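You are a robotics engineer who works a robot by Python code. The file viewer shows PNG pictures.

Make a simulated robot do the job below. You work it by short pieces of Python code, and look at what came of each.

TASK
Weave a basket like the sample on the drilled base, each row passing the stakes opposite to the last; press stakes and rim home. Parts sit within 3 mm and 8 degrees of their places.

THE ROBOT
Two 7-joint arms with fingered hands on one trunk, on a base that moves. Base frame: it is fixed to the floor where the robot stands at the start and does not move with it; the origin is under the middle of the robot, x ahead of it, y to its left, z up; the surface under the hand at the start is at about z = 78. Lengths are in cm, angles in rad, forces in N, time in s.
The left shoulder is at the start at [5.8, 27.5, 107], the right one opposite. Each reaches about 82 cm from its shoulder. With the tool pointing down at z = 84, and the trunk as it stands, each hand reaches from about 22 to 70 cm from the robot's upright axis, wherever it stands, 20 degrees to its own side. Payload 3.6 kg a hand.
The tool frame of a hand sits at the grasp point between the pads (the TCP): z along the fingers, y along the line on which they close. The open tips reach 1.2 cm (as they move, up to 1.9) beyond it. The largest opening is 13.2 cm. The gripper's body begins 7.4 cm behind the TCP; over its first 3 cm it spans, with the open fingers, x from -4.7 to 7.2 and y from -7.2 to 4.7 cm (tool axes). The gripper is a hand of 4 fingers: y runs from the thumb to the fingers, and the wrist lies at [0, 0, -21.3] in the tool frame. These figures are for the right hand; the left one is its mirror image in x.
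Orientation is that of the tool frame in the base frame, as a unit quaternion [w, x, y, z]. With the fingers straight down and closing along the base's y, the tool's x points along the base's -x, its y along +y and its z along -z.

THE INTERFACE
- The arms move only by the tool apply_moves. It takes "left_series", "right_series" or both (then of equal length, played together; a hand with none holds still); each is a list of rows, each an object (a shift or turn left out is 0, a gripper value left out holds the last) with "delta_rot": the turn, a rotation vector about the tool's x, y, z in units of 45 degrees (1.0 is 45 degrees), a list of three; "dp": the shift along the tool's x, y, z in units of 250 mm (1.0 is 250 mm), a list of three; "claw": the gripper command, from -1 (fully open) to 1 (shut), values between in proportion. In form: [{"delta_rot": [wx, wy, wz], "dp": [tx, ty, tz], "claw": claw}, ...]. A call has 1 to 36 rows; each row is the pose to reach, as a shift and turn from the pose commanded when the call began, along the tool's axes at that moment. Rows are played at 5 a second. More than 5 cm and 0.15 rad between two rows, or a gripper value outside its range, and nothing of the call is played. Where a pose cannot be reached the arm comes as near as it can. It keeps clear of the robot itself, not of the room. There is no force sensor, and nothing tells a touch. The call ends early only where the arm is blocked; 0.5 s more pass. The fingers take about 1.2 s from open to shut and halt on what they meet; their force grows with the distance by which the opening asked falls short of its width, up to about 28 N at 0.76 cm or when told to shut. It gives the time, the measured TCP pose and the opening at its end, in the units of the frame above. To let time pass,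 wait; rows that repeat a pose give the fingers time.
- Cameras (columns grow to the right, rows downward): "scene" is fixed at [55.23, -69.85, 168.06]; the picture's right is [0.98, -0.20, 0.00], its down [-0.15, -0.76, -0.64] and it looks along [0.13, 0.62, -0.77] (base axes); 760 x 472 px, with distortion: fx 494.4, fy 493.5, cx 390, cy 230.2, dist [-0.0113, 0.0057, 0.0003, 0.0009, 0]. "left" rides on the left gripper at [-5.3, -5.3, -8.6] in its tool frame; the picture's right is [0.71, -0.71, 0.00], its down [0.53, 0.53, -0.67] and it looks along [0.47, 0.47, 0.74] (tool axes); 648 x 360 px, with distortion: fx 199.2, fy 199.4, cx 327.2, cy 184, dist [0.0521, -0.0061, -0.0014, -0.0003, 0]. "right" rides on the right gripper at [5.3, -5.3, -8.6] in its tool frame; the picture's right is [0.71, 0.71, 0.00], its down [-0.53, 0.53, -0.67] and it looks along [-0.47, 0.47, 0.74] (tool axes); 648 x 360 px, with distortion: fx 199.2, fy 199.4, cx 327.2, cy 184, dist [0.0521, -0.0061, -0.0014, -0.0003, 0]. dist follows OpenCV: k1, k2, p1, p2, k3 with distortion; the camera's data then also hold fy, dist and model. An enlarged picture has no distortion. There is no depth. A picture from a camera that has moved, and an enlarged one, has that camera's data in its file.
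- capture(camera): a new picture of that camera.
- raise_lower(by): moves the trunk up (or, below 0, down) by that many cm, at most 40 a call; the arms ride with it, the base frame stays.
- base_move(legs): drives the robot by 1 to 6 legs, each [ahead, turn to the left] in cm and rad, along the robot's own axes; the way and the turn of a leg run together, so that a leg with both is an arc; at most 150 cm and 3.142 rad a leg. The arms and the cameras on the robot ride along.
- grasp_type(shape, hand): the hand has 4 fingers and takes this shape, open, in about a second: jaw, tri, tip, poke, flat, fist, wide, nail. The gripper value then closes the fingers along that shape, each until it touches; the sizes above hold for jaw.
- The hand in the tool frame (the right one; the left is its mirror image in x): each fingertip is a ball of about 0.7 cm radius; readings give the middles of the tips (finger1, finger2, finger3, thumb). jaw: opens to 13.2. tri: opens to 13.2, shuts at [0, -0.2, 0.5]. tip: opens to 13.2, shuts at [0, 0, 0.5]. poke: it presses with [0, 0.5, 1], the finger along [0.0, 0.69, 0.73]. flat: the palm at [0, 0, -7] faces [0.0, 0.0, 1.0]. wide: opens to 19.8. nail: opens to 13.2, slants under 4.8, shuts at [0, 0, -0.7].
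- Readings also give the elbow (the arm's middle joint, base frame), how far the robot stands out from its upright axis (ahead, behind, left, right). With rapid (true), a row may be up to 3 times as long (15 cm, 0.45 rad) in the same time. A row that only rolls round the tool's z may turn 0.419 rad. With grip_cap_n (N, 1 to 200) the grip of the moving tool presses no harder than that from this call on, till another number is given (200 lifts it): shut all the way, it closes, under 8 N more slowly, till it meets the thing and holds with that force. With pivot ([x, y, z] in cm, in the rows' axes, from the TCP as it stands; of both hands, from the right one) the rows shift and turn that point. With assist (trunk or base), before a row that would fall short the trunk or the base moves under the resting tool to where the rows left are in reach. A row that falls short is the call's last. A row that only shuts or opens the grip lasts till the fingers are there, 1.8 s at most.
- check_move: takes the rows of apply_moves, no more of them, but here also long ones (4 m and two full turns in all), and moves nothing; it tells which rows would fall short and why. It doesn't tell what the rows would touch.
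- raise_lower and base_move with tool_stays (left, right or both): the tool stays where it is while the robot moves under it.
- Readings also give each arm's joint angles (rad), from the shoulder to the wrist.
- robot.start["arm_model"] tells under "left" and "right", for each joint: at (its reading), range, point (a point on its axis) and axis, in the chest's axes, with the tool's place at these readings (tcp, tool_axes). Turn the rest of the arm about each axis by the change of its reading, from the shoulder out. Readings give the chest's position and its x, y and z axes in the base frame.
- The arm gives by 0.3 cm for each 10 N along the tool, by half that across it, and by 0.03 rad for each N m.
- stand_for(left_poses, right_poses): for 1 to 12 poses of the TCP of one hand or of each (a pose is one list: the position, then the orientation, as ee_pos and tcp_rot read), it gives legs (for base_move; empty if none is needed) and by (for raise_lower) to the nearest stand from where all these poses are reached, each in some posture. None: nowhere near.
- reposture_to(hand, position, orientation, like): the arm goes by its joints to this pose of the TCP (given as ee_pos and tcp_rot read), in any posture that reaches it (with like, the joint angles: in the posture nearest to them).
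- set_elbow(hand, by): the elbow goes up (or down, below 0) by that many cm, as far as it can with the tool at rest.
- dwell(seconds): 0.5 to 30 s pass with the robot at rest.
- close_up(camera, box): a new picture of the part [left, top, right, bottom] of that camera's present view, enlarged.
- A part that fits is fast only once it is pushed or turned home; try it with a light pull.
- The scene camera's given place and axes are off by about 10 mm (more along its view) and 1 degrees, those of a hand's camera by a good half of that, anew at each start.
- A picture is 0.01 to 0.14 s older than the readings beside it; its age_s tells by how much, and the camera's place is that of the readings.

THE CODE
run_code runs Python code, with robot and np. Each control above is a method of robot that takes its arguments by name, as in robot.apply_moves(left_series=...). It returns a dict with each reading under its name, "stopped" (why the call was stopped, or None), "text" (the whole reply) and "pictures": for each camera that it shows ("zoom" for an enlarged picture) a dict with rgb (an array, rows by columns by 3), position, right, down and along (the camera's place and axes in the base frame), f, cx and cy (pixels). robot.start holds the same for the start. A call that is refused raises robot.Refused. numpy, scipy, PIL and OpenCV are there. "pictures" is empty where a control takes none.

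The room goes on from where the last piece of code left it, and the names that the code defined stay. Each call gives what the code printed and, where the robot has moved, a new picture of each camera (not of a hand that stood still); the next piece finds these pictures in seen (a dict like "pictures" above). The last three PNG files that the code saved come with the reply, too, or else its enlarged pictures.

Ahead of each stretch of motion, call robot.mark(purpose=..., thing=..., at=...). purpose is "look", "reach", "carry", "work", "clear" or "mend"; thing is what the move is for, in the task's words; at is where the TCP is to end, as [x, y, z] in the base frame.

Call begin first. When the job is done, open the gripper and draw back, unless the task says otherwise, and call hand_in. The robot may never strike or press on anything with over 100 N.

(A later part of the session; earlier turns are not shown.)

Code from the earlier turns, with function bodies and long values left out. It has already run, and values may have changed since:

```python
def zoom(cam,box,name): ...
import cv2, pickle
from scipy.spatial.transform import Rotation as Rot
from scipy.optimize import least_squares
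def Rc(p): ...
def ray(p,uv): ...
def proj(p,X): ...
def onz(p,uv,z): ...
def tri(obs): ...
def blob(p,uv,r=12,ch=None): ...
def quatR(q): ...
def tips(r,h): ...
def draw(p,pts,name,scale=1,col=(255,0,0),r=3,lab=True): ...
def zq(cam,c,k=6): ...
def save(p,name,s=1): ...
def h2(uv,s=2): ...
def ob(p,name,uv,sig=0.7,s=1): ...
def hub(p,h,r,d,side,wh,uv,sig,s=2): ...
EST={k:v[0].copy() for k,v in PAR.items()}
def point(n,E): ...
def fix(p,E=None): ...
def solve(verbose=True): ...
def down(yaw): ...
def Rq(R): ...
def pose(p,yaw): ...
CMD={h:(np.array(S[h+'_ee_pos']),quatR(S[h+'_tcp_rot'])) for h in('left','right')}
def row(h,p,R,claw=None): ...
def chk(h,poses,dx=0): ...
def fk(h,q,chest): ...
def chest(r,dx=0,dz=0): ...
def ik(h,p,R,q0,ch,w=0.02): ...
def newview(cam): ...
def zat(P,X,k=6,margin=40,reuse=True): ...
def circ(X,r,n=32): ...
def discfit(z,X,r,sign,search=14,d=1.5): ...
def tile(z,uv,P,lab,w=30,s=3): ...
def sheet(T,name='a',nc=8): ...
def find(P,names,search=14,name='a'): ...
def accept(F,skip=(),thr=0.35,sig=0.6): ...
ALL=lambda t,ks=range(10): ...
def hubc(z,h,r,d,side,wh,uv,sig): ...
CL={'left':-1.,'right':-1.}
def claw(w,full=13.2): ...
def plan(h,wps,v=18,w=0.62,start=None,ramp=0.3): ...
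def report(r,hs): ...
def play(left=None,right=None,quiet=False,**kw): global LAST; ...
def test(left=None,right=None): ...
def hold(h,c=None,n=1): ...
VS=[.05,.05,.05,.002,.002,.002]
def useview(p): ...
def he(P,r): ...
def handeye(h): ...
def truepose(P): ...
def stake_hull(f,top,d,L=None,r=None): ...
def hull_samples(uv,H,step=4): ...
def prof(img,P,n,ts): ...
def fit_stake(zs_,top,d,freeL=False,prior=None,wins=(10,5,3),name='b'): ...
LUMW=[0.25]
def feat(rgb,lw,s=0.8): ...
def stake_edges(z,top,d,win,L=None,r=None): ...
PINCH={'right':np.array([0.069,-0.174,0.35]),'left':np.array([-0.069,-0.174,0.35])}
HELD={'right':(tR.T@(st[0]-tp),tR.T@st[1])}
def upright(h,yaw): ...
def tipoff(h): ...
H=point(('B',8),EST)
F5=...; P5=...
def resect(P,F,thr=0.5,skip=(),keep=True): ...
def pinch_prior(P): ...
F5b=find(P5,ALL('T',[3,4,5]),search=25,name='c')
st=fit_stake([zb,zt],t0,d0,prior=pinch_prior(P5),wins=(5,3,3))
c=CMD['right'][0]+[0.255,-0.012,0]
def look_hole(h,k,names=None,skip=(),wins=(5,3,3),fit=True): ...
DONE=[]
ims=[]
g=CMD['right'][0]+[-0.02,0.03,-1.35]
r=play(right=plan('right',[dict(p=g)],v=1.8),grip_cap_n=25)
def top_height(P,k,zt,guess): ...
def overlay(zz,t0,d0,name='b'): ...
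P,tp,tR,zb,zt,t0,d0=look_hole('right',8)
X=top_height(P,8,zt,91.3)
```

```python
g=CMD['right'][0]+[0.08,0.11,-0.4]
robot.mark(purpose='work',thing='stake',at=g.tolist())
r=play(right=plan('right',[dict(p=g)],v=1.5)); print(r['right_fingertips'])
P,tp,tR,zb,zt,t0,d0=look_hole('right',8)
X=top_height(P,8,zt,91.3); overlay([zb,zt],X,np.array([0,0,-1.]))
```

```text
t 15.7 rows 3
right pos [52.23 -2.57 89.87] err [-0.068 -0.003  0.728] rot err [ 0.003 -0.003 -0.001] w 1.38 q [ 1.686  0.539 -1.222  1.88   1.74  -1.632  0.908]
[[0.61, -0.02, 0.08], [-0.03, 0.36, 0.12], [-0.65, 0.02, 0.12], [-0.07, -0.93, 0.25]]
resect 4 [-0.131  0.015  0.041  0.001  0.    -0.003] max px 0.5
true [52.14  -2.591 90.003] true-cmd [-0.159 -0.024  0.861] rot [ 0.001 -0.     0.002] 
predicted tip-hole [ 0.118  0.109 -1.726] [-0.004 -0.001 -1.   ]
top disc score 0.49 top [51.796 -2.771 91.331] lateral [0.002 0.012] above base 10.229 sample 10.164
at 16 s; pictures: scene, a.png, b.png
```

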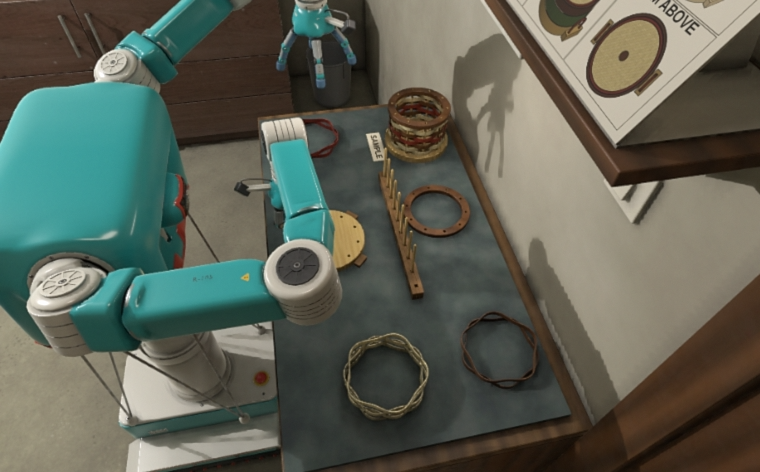

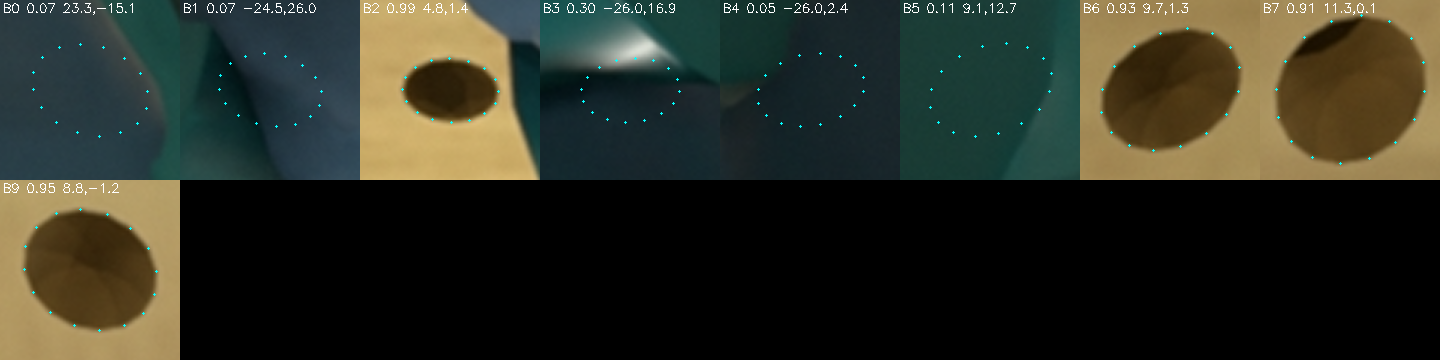

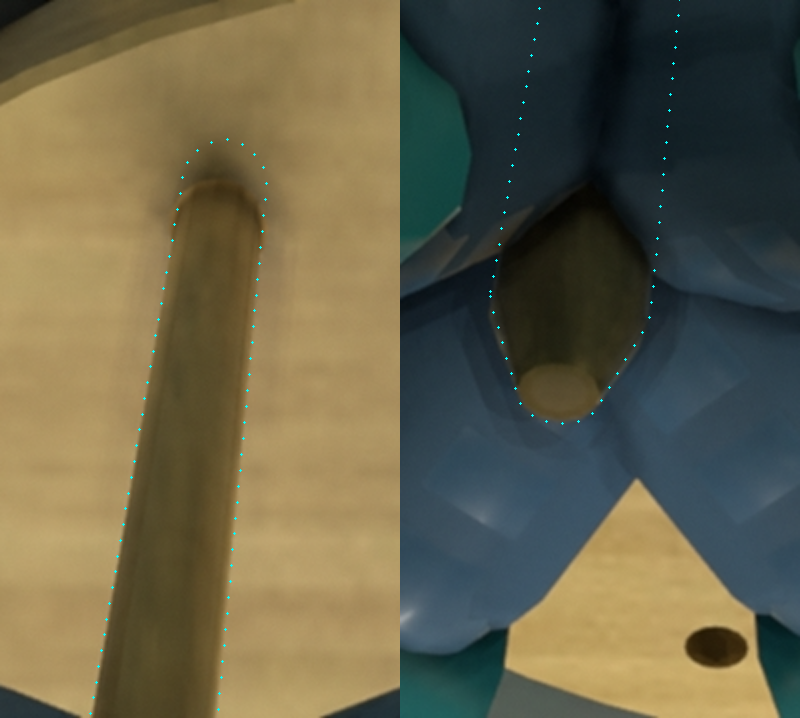

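```python
g=CMD['right'][0]+[-0.03,0,0.92]
robot.mark(purpose='work',thing='stake',at=g.tolist())
r=play(right=plan('right',[dict(p=g)],v=2)); print(r['right_fingertips'])
P,tp,tR,zb,zt,t0,d0=look_hole('right',8)
X=top_height(P,8,zt,91.3); overlay([zb,zt],X,np.array([0,0,-1.]))
```

```text
t 17.0 rows 4
right pos [52.08 -2.62 90.2 ] err [-0.188 -0.053  0.138] rot err [ 0.     0.    -0.001] w 1.35 q [ 1.691  0.539 -1.218  1.881  1.747 -1.637  0.911]
[[0.61, -0.02, 0.08], [-0.03, 0.36, 0.12], [-0.65, 0.02, 0.12], [-0.07, -0.93, 0.25]]
resect 4 [-0.147  0.027  0.    -0.001  0.001 -0.005] max px 1.1
true [52.046 -2.647 90.17 ] true-cmd [-0.222 -0.079  0.107] rot [-0.001  0.001  0.004] 
predicted tip-hole [ 0.006  0.025 -1.559] [-0.006 -0.004 -1.   ]
top disc score 0.64 top [51.784 -2.853 91.266] lateral [-0.011 -0.07 ] above base 10.164 sample 10.164
at 17 s; pictures: scene, a.png, b.png
```

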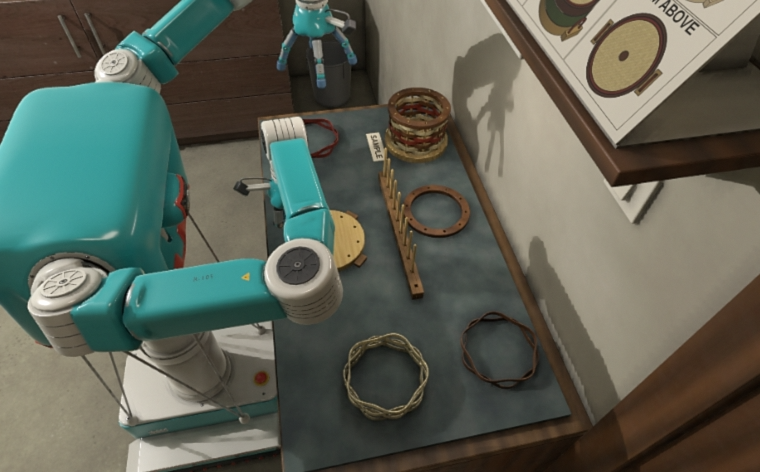

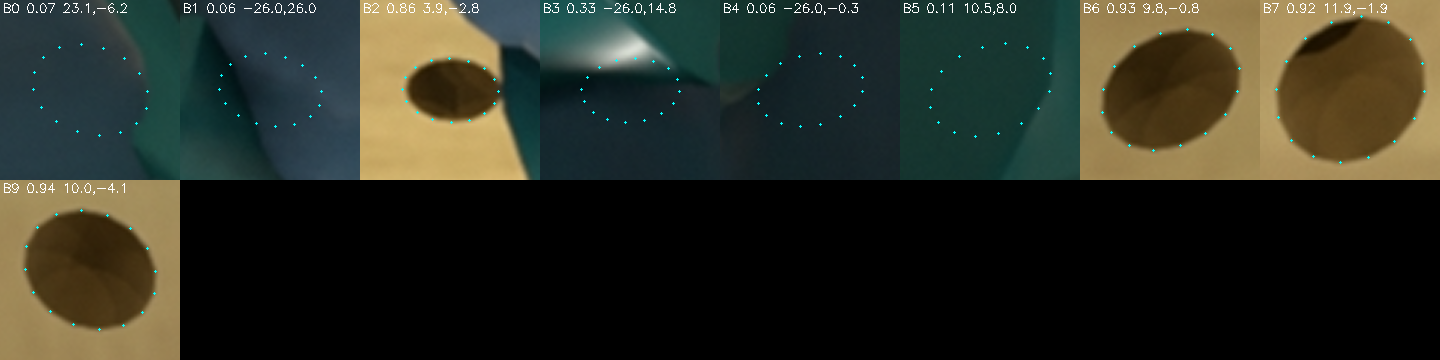

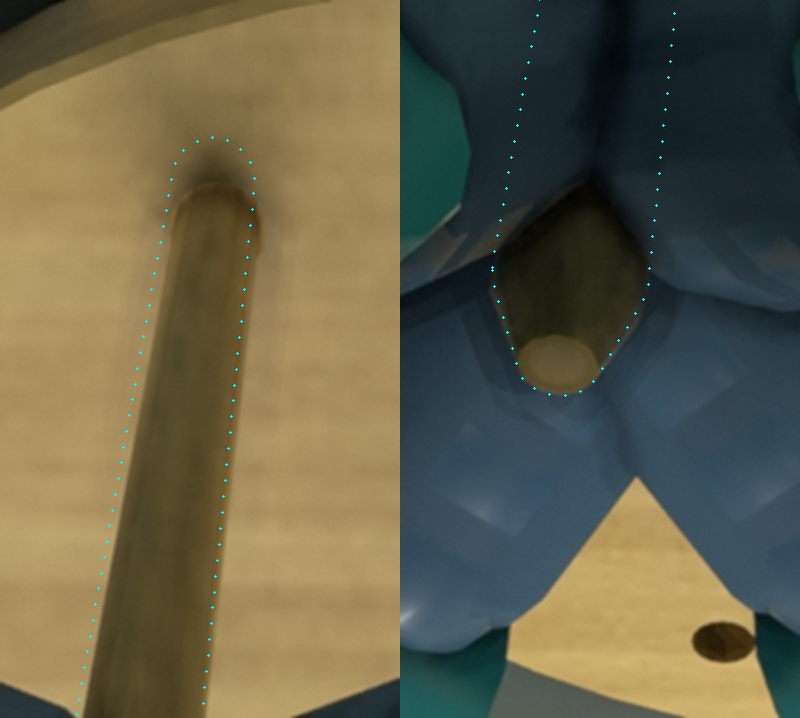

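```python
DONE=[8]
OFF={'right':np.array([-0.2,-0.05,0.24]),'left':np.zeros(3)}; OFFR={'right':np.array([-0.17,-0.05,0.14]),'left':np.zeros(3)}
CAP=16
def rack_goal(h,j,yaw=-45):
    T=point(('T',j),EST); R=down(yaw); p=PINCH[h].copy(); p[2]=0
    return np.array([T[0],T[1],T[2]-0.85])-R@p-OFFR[h],R
def pick_rows(h,j,release=True,yaw=-45):
    g,R=rack_goal(h,j,yaw); c=CMD[h][0]; zt=94.0-OFF[h][2]
    tr=[]; W=[]
    if release:
        tr=hold(h,claw(2.0)); W=[dict(p=[c[0],c[1],zt+0.5],b=1.5,v=12)]
    W+=[dict(p=[g[0],g[1],zt+0.5],R=R,c=claw(2.2),b=1.8,v=20),dict(p=g,v=8)]
    tr+=plan(h,W,start=(CMD[h][0],CMD[h][1],claw(2.0) if release else CL[h]))
    return tr,g,R
def pick(h,j,release=True,yaw=-45,other=None):
    tr,g,R=pick_rows(h,j,release,yaw)
    assert test(**{h:tr})
    if release:
        robot.mark(purpose='clear',thing='stake',at=tr[0][0].tolist())
        play(**{h:tr[:1]},quiet=True); tr=tr[1:]
    robot.mark(purpose='reach',thing='stake',at=g.tolist())
    r=play(**{h:tr+[(g,R,1.0)]},grip_cap_n=CAP); print(r[h+'_fingertips'])
    return r
r=pick('right',1)
zs=zq('scene',(325,235),6); zs['view']='s'
H=point(('B',8),EST); uv,Hh=stake_hull(fix(zs),H+[0,0,10.2],np.array([0,0,-1.])); draw(zs,hull_samples(uv,Hh,12)[0],'b',2,r=1,lab=False)
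z=zq('right',(320,150),3); save(z,'c',2)
```

```text
t 22.0 rows 13
right pos [ 75.08 -12.97  90.03] err [-0.214 -0.017  0.109] rot err [0.002 0.004 0.001] w 0.0 q [ 1.66   0.583 -1.251  1.073  1.635 -1.641  0.047]
[[0.82, -0.05, 0.59], [0.01, 0.89, 0.61], [-0.8, 0.01, 0.56], [-0.03, -0.58, 0.55]]
at 22 s; pictures: scene, right, b.png, c.png
```

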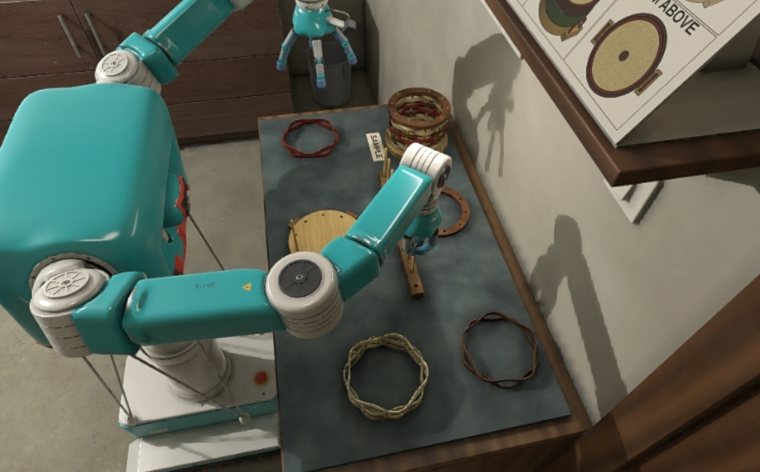

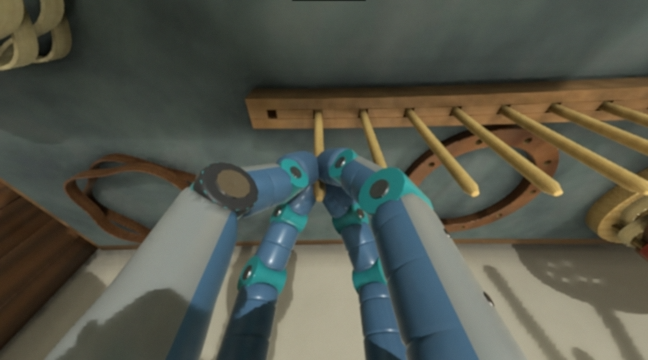

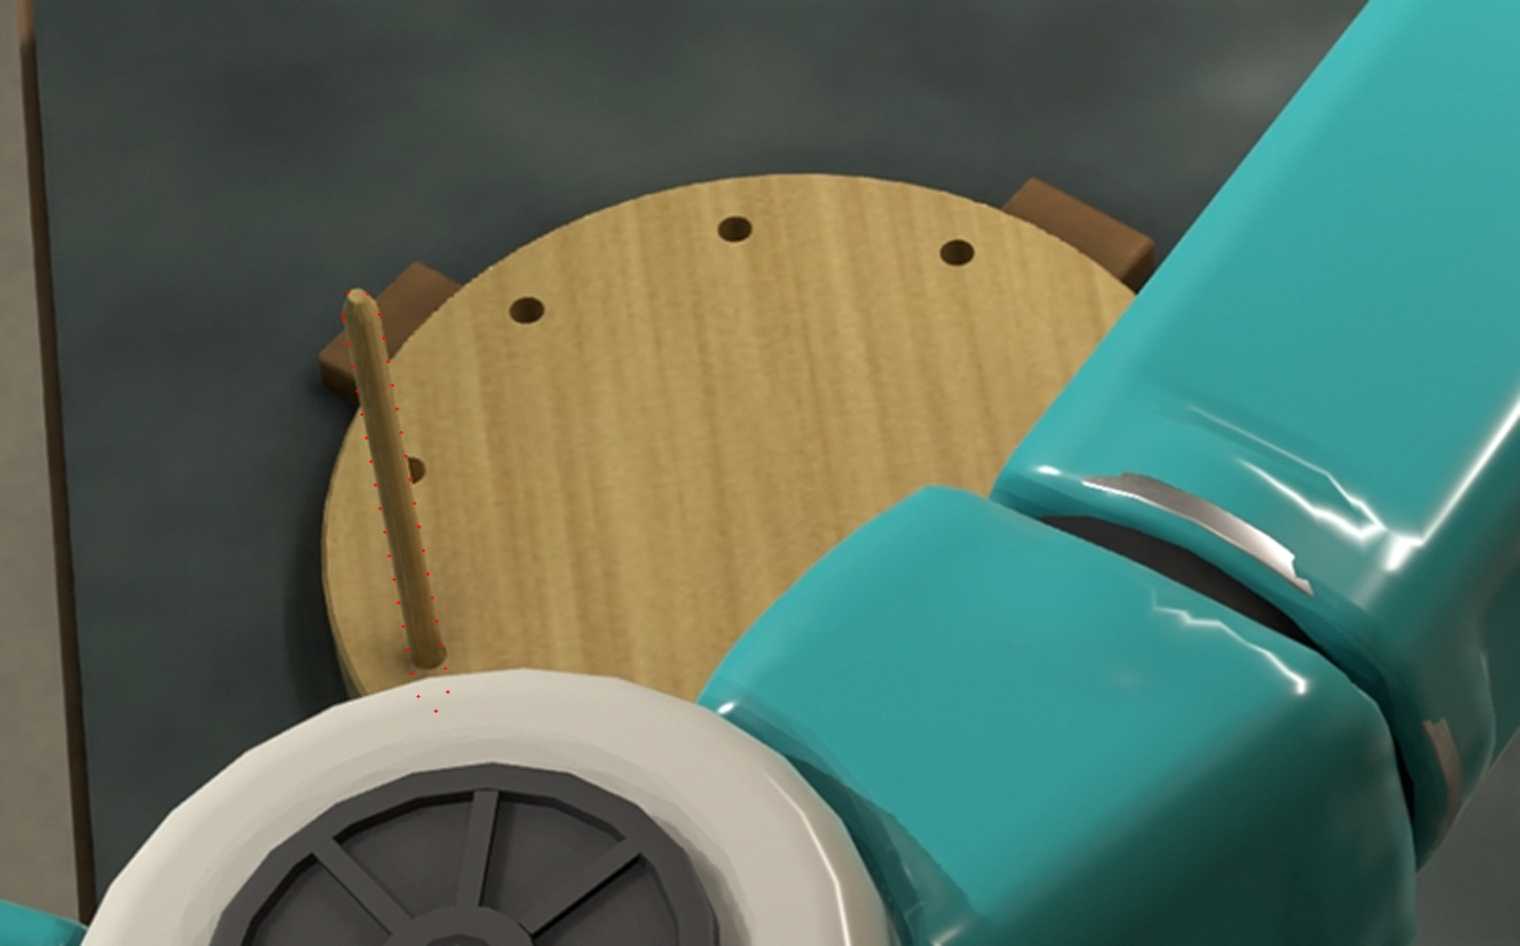

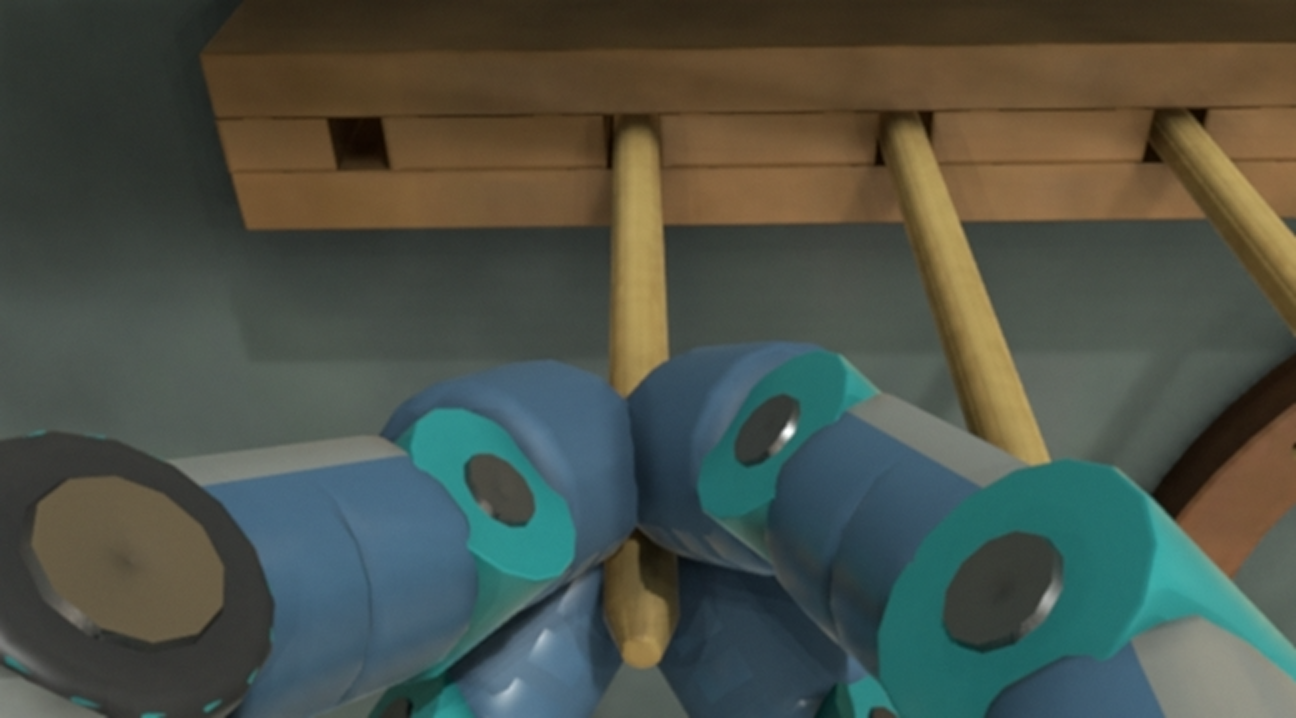

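```python
r=play(right=hold('right',1.0,2),grip_cap_n=200); print(r['right_fingertips'])
z=zq('right',(320,175),6); save(z,'c',2)
zs=zq('scene',(420,250),6); save(zs,'b',2)
```

```text
t 22.6 rows 2
right pos [ 75.09 -12.96  89.98] err [-0.204 -0.007  0.059] rot err [0.003 0.003 0.001] w 0.0 q [ 1.66   0.585 -1.251  1.075  1.635 -1.639  0.049]
[[0.47, 0.03, 0.45], [0.01, 0.89, 0.61], [-0.61, 0.0, 0.37], [-0.01, -0.35, 0.43]]
at 23 s; pictures: scene, c.png, b.png
```

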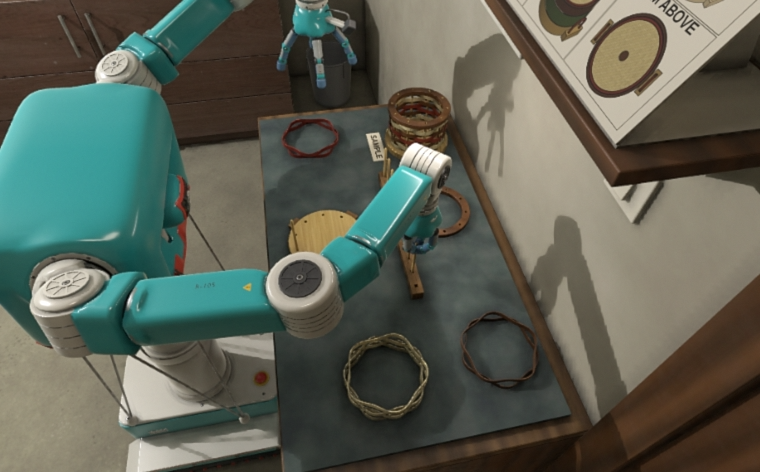

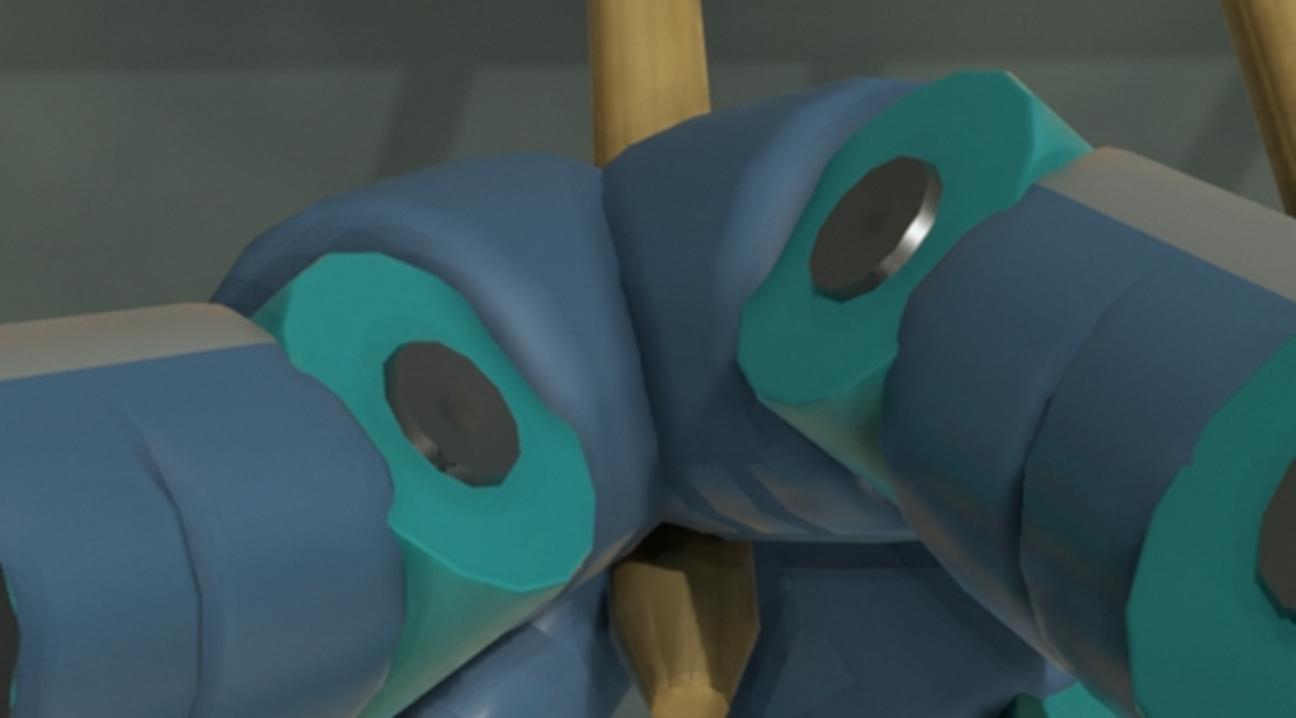

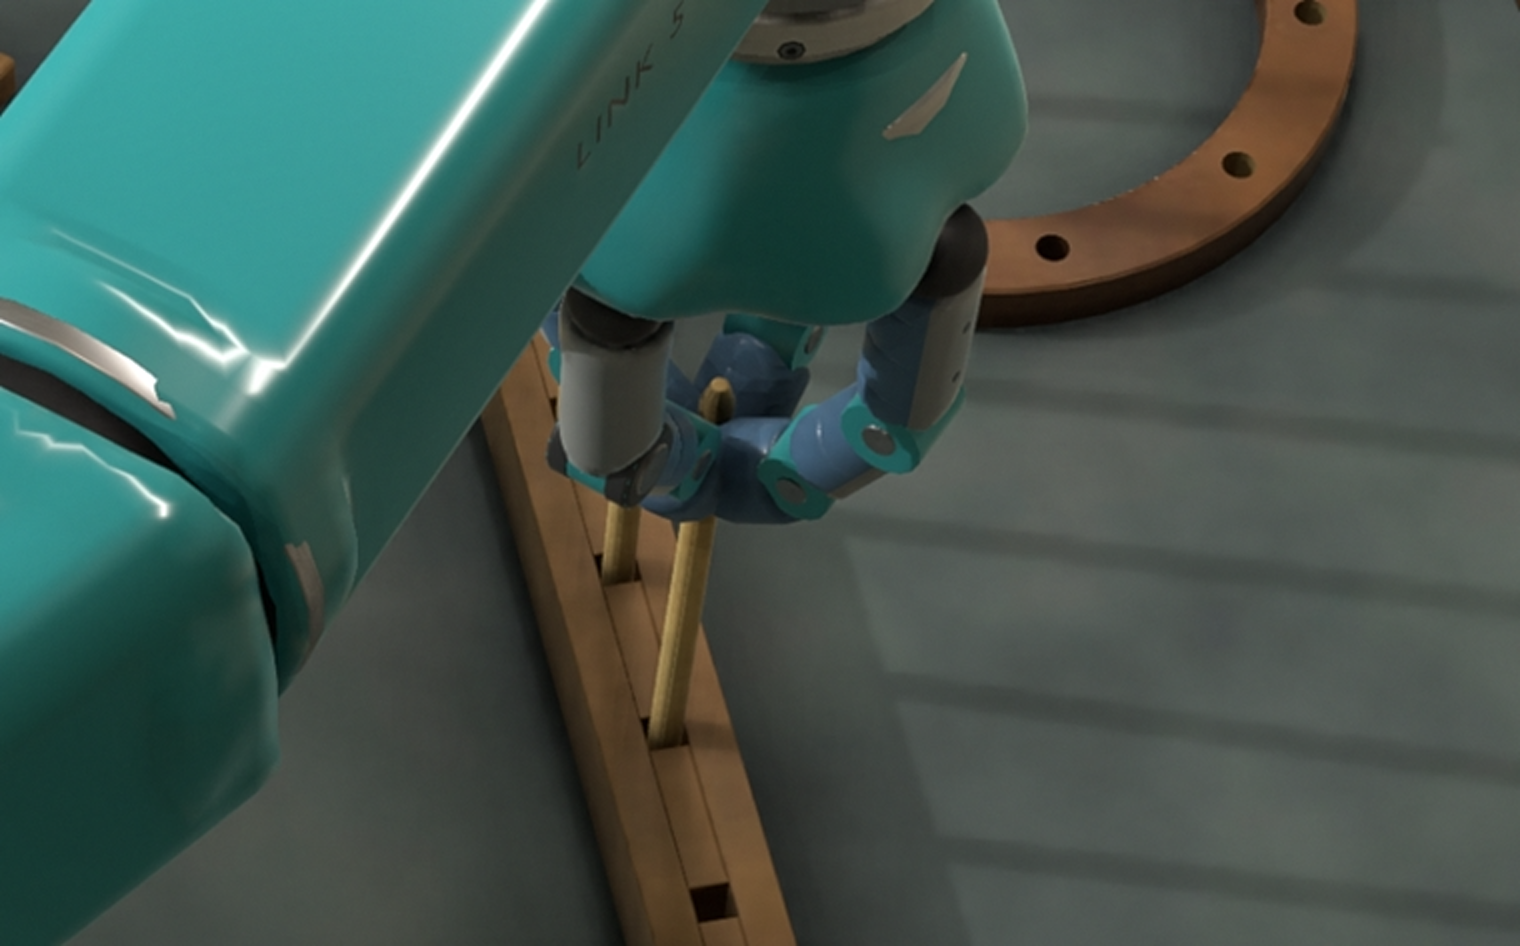

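```python
P=newview('right'); F=find(P,ALL('T',[4,5,6])+ALL('M',[0,5,6,7,8,9]),search=25)
tp,tR=resect(P,F,thr=0.55); print(tp,tp-CMD['right'][0])
zs['view']='s'; z['view']=P['view']
T1=point(('T',1),EST)
zt=zat(P,T1+[0.3,0,0],reuse=False); zb=zat(P,T1-[0,0,6],reuse=False)
t0=onz(fix(zs),h2((721,383)),90.95); print(t0); d0=np.array([74.99,-13.0,80.5])-t0; d0/=np.linalg.norm(d0)
LUMW[0]=0.25
st=fit_stake([zt,zb,zs],t0,d0,wins=(14,6,3))
print('in tool',tR.T@(st[0]-tp),tR.T@st[1], 'pinch',tR.T@(st[0]+st[1]*1.4-tp))
```

```text
resect 2 [-0.086  0.139  0.048  0.    -0.001  0.001] max px 0.2
[ 75.125 -12.937  89.996] [-0.17   0.017  0.075]
[ 75.422 -12.609  90.95 ]
stake top [ 75.395 -12.609  90.935] bot [ 74.865 -13.206  79.322] L 11.640 r 0.303 n [73, 179, 93] med px 0.28
in tool [ 0.045  0.425 -0.938] [-0.008 -0.07   0.998] pinch [0.034 0.327 0.458]
at 23 s; pictures: a.png, b.png
```

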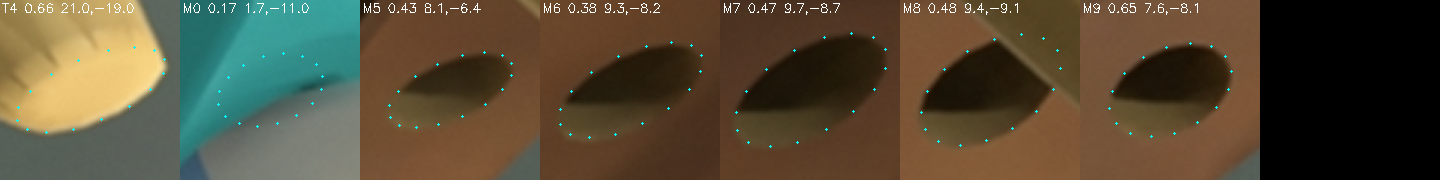

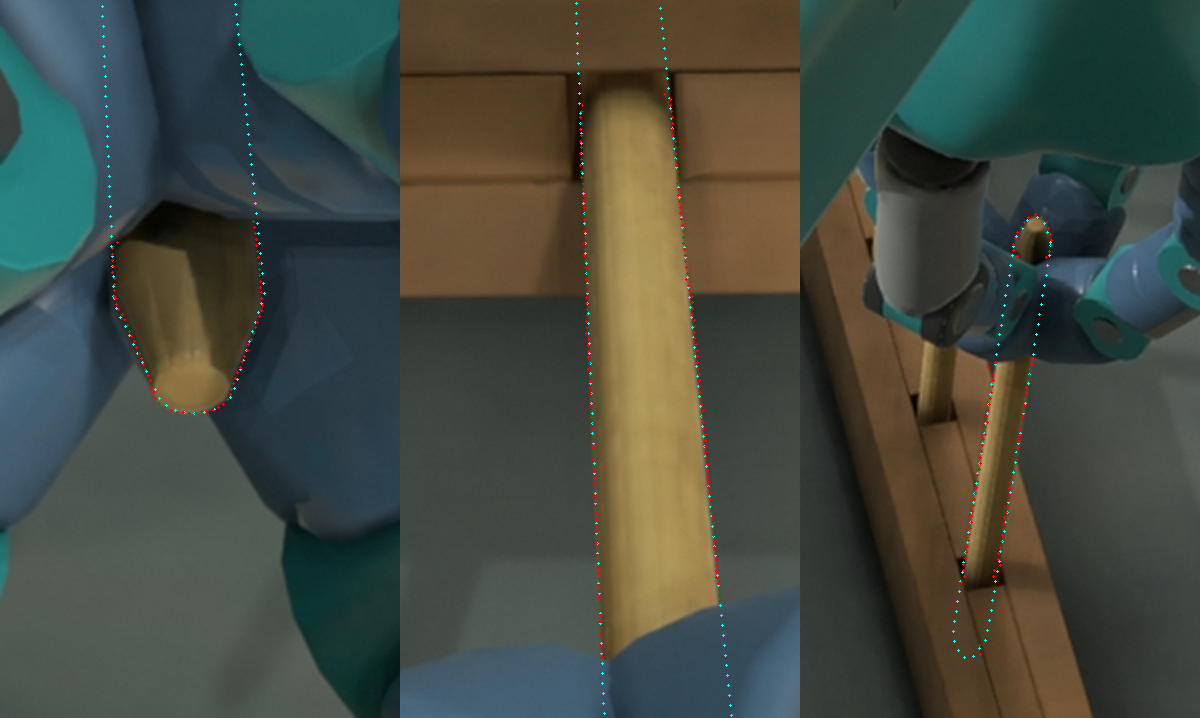

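```python
OFFR['right']=tp-CMD['right'][0]
HELD['right']=(tR.T@(st[0]-tp),tR.T@st[1]); PIN={'right':tR.T@(st[0]+st[1]*1.3-tp)}
YAW={9:-25,0:-50,1:-40,2:-62,7:-45,6:-65,5:-40,4:-50,3:-27}
def carry(h,k,j,hover=1.3):
    c=CMD[h][0]; T=point(('T',j),EST); H=point(('B',k),EST); R=down(YAW[k])
    pw=c+OFFR[h]+CMD[h][1]@PIN[h]; sh=np.r_[(T-pw)[:2],0]       # bring the pinch over the socket as it rises
    tip=PIN[h]+np.array([0,0,11.6-1.3])
    goal=H+[0,0,hover]-R@tip-OFF[h]
    W=[dict(p=c+sh+[0,0,1.0],v=5,b=0.4),dict(p=c+sh+[0,0,2.6],v=8),dict(p=c+sh+[0,0,4.2],v=12,b=1.2),dict(p=goal+[0,0,1.0],R=R,b=1.0,v=20),dict(p=goal,v=7)]
    tr=plan(h,W); assert test(**{h:tr})
    robot.mark(purpose='carry',thing='stake',at=goal.tolist())
    r=play(**{h:tr}); print(r[h+'_fingertips'])
def seg_guess(P,h,t0):
    """coarse search of the stake's direction by edge support"""
    tp,tR=truepose(P); X=tp+tR@PIN[h]; z=zat(P,X+tR@[0,0,7.5],k=4,reuse=False); f=fix(z)
    Fe=feat(z['rgb'],1.0,1.2); best=[]
    for a in np.arange(-.12,.121,.004):
        lat=Rc(f)[:,0]; d=np.array([0,0,-1.])+a*lat; d/=np.linalg.norm(d)
        s=np.linspace(4,8.5,25)[:,None]; sc=0
        for sg in(-1,1):
            Pp=proj(f,X+d*s+sg*0.3*lat); A=prof(Fe,Pp,np.tile([[1.,0]],(25,1)),np.array([-2.,2])); sc+=np.sqrt(np.median(np.linalg.norm(A[:,0]-A[:,1],axis=1)))
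        best.append((sc,a))
    a=max(best)[1]; lat=Rc(f)[:,0]; fw=np.cross([0,0,1],lat); out=[]
    for b in np.arange(-.12,.121,.003):
        d=np.array([0,0,-1.])+a*lat+b*fw; d/=np.linalg.norm(d)
        uv,Hh=stake_hull(f,X-d*1.3,d); Q,n=hull_samples(uv,Hh,2); m=Q[:,1]<Q[:,1].min()+9
        A=prof(Fe,Q[m],n[m],np.array([-1.5,1.5])); 
        Q2=Q[(Q[:,1]<Q[:,1].min()+22)&~m]; n2=n[(Q[:,1]<Q[:,1].min()+22)&~m]; B=prof(Fe,Q2,n2,np.array([-2,2.]))
        out.append((np.mean(np.sqrt(np.linalg.norm(A[:,0]-A[:,1],axis=1)))+0.7*np.mean(np.sqrt(np.linalg.norm(B[:,0]-B[:,1],axis=1))),b))
    b=max(out)[1]; d=np.array([0,0,-1.])+a*lat+b*fw; d/=np.linalg.norm(d); print('coarse tilt',a,b)
    return X-d*1.3,d
def locate(h,k=None,extra=()):
    P=newview(h); names=[('B',j) for j in range(10) if j!=k and j not in DONE]+list(extra)
    F=find(P,names,search=28); F=[f for f in F if f[3]>(0.8 if f[1][0]=='B' else 0.5)]
    tp,tR=resect(P,F,thr=0.4); print([f[1] for f in F],'true-cmd',tp-CMD[h][0],'rot',Rot.from_matrix(tR@CMD[h][1].T).as_rotvec())
    return P,tp,tR
def measure_hover(h,k,extra=(),guess=None):
    P,tp,tR=locate(h,k,extra); H=point(('B',k),EST); OFF[h]=tp-CMD[h][0]
    t0,d0=guess(P) if guess else seg_guess(P,h,None)
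    zb=zat(P,t0+d0*10,reuse=False); zt=zat(P,t0,reuse=False); LUMW[0]=1.0
    X=tp+tR@PIN[h]; ztop=HELD[h][0][2]
    st=fit_stake([zb,zt],t0,d0,prior=lambda t,d:np.r_[np.cross(X-t,d)/0.02,((tR.T@(t-tp))[2]-ztop)/0.03],wins=(9,4,3))
    HELD[h]=(tR.T@(st[0]-tp),tR.T@st[1]); print('held',HELD[h],'tip-hole',st[0]+st[1]*11.6-H,'dir',st[1])
    return P,tp,tR,st
carry('right',9,1)
P,tp,tR,st=measure_hover('right',9)
```

```text
t 25.3 rows 11
right pos [54.18 -6.54 93.  ] err [-0.26  -0.002  0.179] rot err [0.    0.    0.001] w 0.0 q [ 1.67   0.691 -1.147  1.951  1.747 -1.663  0.489]
[[0.47, 0.03, 0.45], [0.01, 0.89, 0.61], [-0.61, 0.0, 0.37], [-0.01, -0.35, 0.43]]
resect 4 [-0.037  0.07  -0.13  -0.001  0.002 -0.005] max px 0.5
[('B', 0), ('B', 5), ('B', 6), ('B', 7)] true-cmd [-0.31  -0.039  0.226] rot [-0.001 -0.001  0.005]
coarse tilt -0.11199999999999999 0.015000000000000124
stake top [54.328 -6.064 94.001] bot [53.68  -7.784 82.507] L 11.640 r 0.295 n [187, 76] med px 0.25
held (array([ 0.034,  0.548, -0.954]), array([-0.01 , -0.157,  0.988])) tip-hole [-0.668 -1.508  1.444] dir [-0.056 -0.148 -0.987]
at 25 s; pictures: scene, right, a.png, b.png
```

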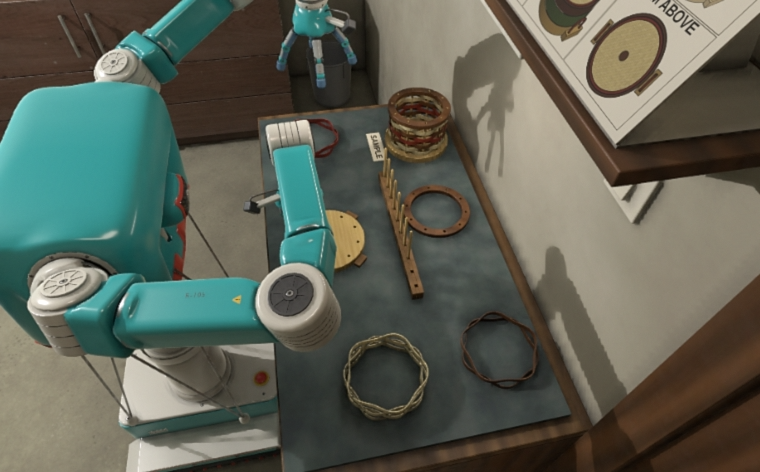

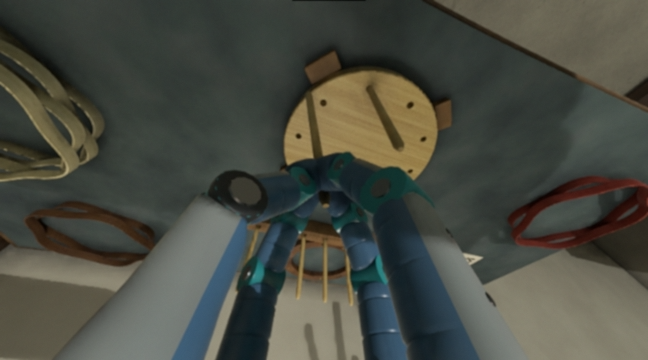

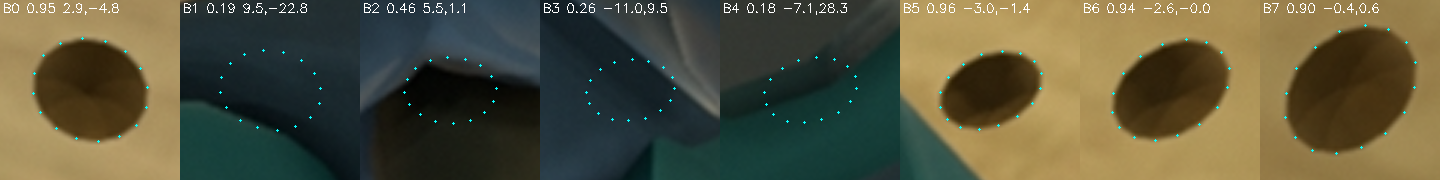

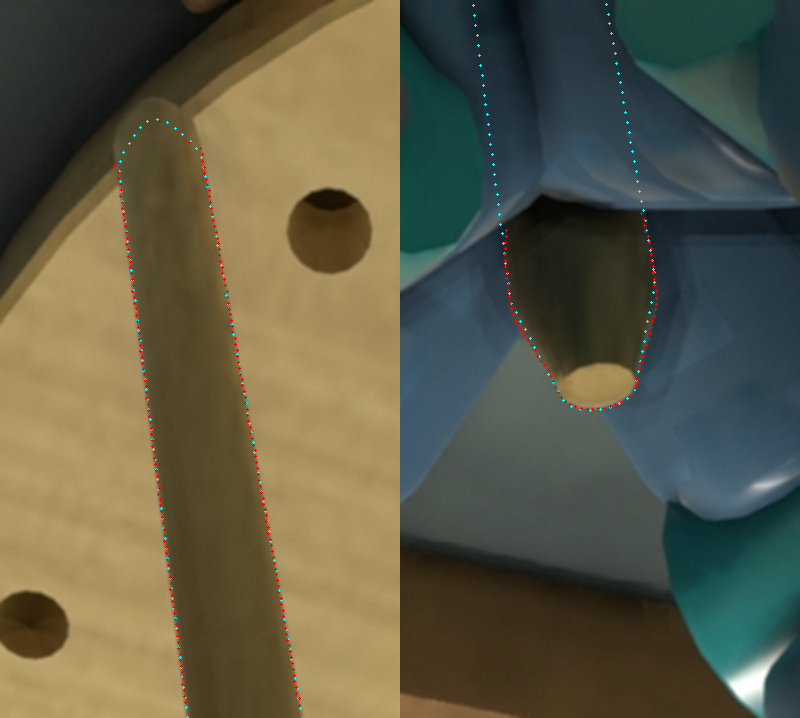

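```python
h='right';k=9;H=point(('B',k),EST)
zb=zat(P,st[0]+st[1]*10,reuse=False); zt=zat(P,st[0],reuse=False)
X=tp+tR@PIN[h]; d0=st[1]+np.array([-0.94,-0.34,0])*0.017; d0/=np.linalg.norm(d0)
LUMW[0]=1.0
st=fit_stake([zb,zt],X-1.3*d0,d0,prior=lambda t,d:np.r_[np.cross(X-t,d)/0.02,((tR.T@(t-tp))[2]+0.935)/0.03],wins=(4,3,3))
HELD[h]=(tR.T@(st[0]-tp),tR.T@st[1]); print('held',HELD[h],'tip-hole',st[0]+st[1]*11.6-H,'dir',st[1])
```

```text
stake top [54.333 -6.06  93.997] bot [53.497 -7.871 82.529] L 11.640 r 0.292 n [174, 74] med px 0.27
held (array([ 0.031,  0.553, -0.951]), array([ 0.002, -0.171,  0.985])) tip-hole [-0.85  -1.594  1.466] dir [-0.072 -0.156 -0.985]
at 25 s; pictures: b.png
```

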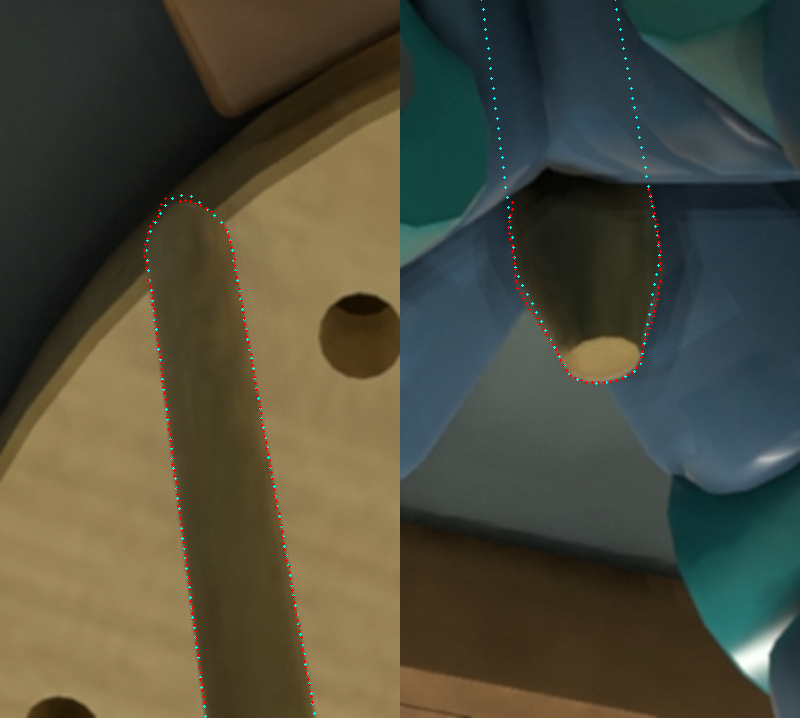

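```python
def aim(h,k,height,yaw=None):
    R=upright(h,YAW[k] if yaw is None else yaw); return point(('B',k),EST)+[0,0,height]-R@tipoff(h)-OFF[h],R
def held_guess(P):
    tp,tR=truepose(P); h=P['cam']; return tp+tR@HELD[h][0],tR@HELD[h][1]
PIN[h]=HELD[h][0]+1.3*HELD[h][1]
g,R=aim(h,k,0.6); tr=plan(h,[dict(p=g,R=R)],v=5,w=0.35); assert test(right=tr)
robot.mark(purpose='carry',thing='stake',at=g.tolist())
play(right=tr)
P,tp,tR,st=measure_hover(h,k,guess=held_guess)
```

```text
t 26.6 rows 4
right pos [54.36 -6.73 92.2 ] err [-0.168 -0.138  0.155] rot err [0.    0.004 0.002] w 0.0 q [ 1.588  0.778 -1.101  2.077  1.649 -1.536  0.503]
resect 5 [-0.044  0.068  0.028 -0.001  0.001 -0.004] max px 0.5
[('B', 0), ('B', 1), ('B', 5), ('B', 6), ('B', 7)] true-cmd [-0.215 -0.075  0.211] rot [-0.003  0.004  0.004]
stake top [54.444 -6.294 93.288] bot [54.397 -6.366 81.648] L 11.640 r 0.292 n [171, 73] med px 0.25
held (array([ 0.039,  0.56 , -0.951]), array([ 0.   , -0.173,  0.985])) tip-hole [ 0.047 -0.095  0.586] dir [-0.004 -0.006 -1.   ]
at 27 s; pictures: scene, right, a.png, b.png
```

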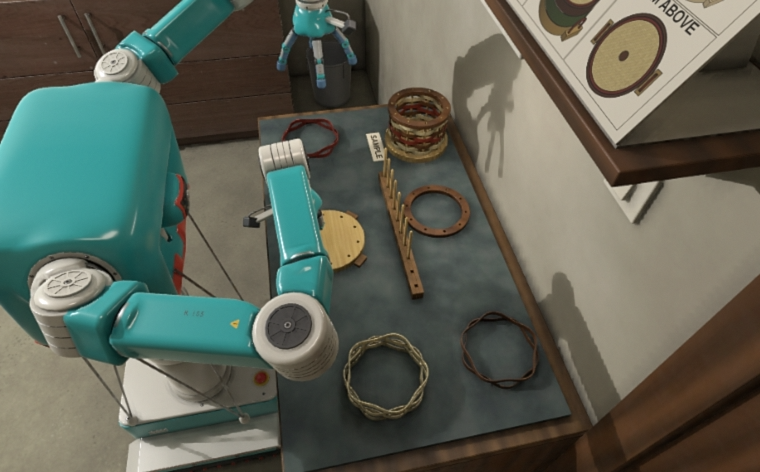

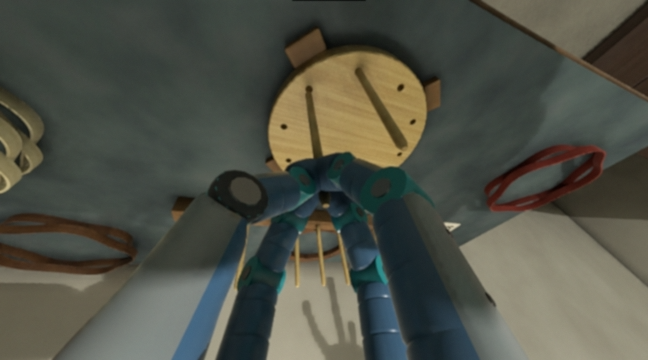

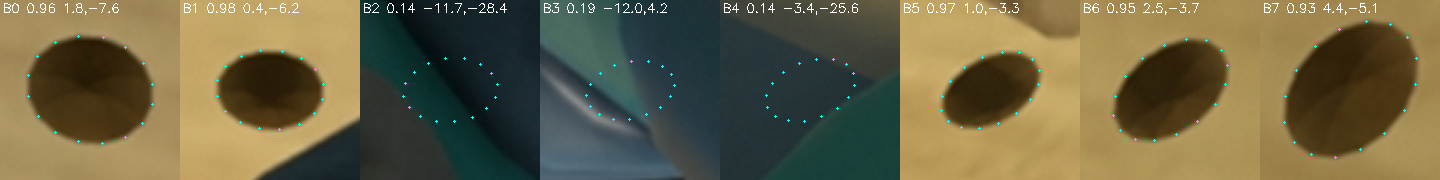

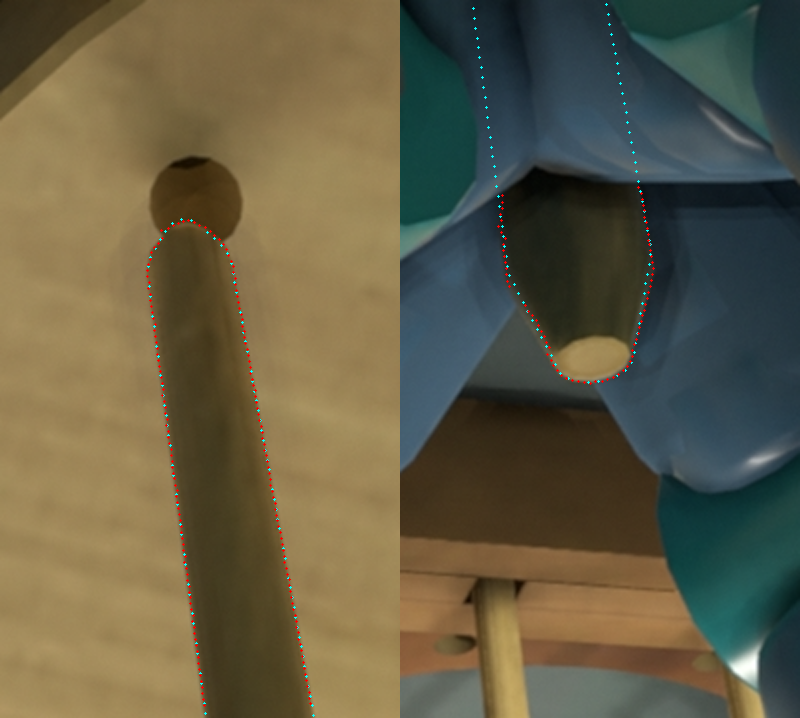

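```python
def insert(h,k,st,over=0.62):
    e=st[0]+st[1]*11.6-point(('B',k),EST); c=CMD[h][0]-[e[0],e[1],0]
    g=c+[0,0,-e[2]-1.4-over]
    tr=plan(h,[dict(p=c+[0,0,-min(0.25,e[2]*0.4)],b=0.1,v=1.5),dict(p=c+[0,0,-e[2]-0.4],v=2),dict(p=g,v=2.5)]); assert test(**{h:tr})
    robot.mark(purpose='work',thing='stake',at=g.tolist())
    r=play(**{h:tr}); print(r[h+'_fingertips'])
def seat_check(h,k,extra=(),name='b'):
    P,tp,tR=locate(h,k,extra); H=point(('B',k),EST)
    print('force along z ~ %.1f N'%((tp-CMD[h][0]-OFF[h])[2]/0.03))
    t0=tp+tR@HELD[h][0]; print('rigid-hold top above base %.2f'%(t0[2]-H[2]))
    zb=zat(P,H+[0,0,2.2],reuse=False); zt=zat(P,t0,reuse=False)
    X=top_height(P,k,zt,91.3); overlay([zb,zt],X,np.array([0,0,-1.]),name); return (tp-CMD[h][0]-OFF[h])[2],X
insert(h,k,st); dz,X=seat_check(h,k)
```

```text
t 28.7 rows 8
right pos [54.14 -6.51 90.12] err [-0.341 -0.013  0.68 ] rot err [ 0.005 -0.001  0.003] w 0.0 q [ 1.571  0.778 -1.14   2.094  1.604 -1.494  0.511]
[[0.47, 0.03, 0.45], [0.01, 0.89, 0.61], [-0.48, 0.03, 0.35], [-0.01, -0.35, 0.43]]
resect 3 [-0.072  0.088 -0.014 -0.001  0.001 -0.005] max px 0.5
[('B', 0), ('B', 6), ('B', 7)] true-cmd [-0.246  0.029  0.713] rot [ 0.005 -0.004  0.006]
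force along z ~ 16.7 N
rigid-hold top above base 10.09
top disc score 0.86 top [54.275 -6.115 91.323] lateral [-0.075  0.156] above base 10.221 sample 10.164
at 29 s; pictures: scene, right, a.png, b.png
```

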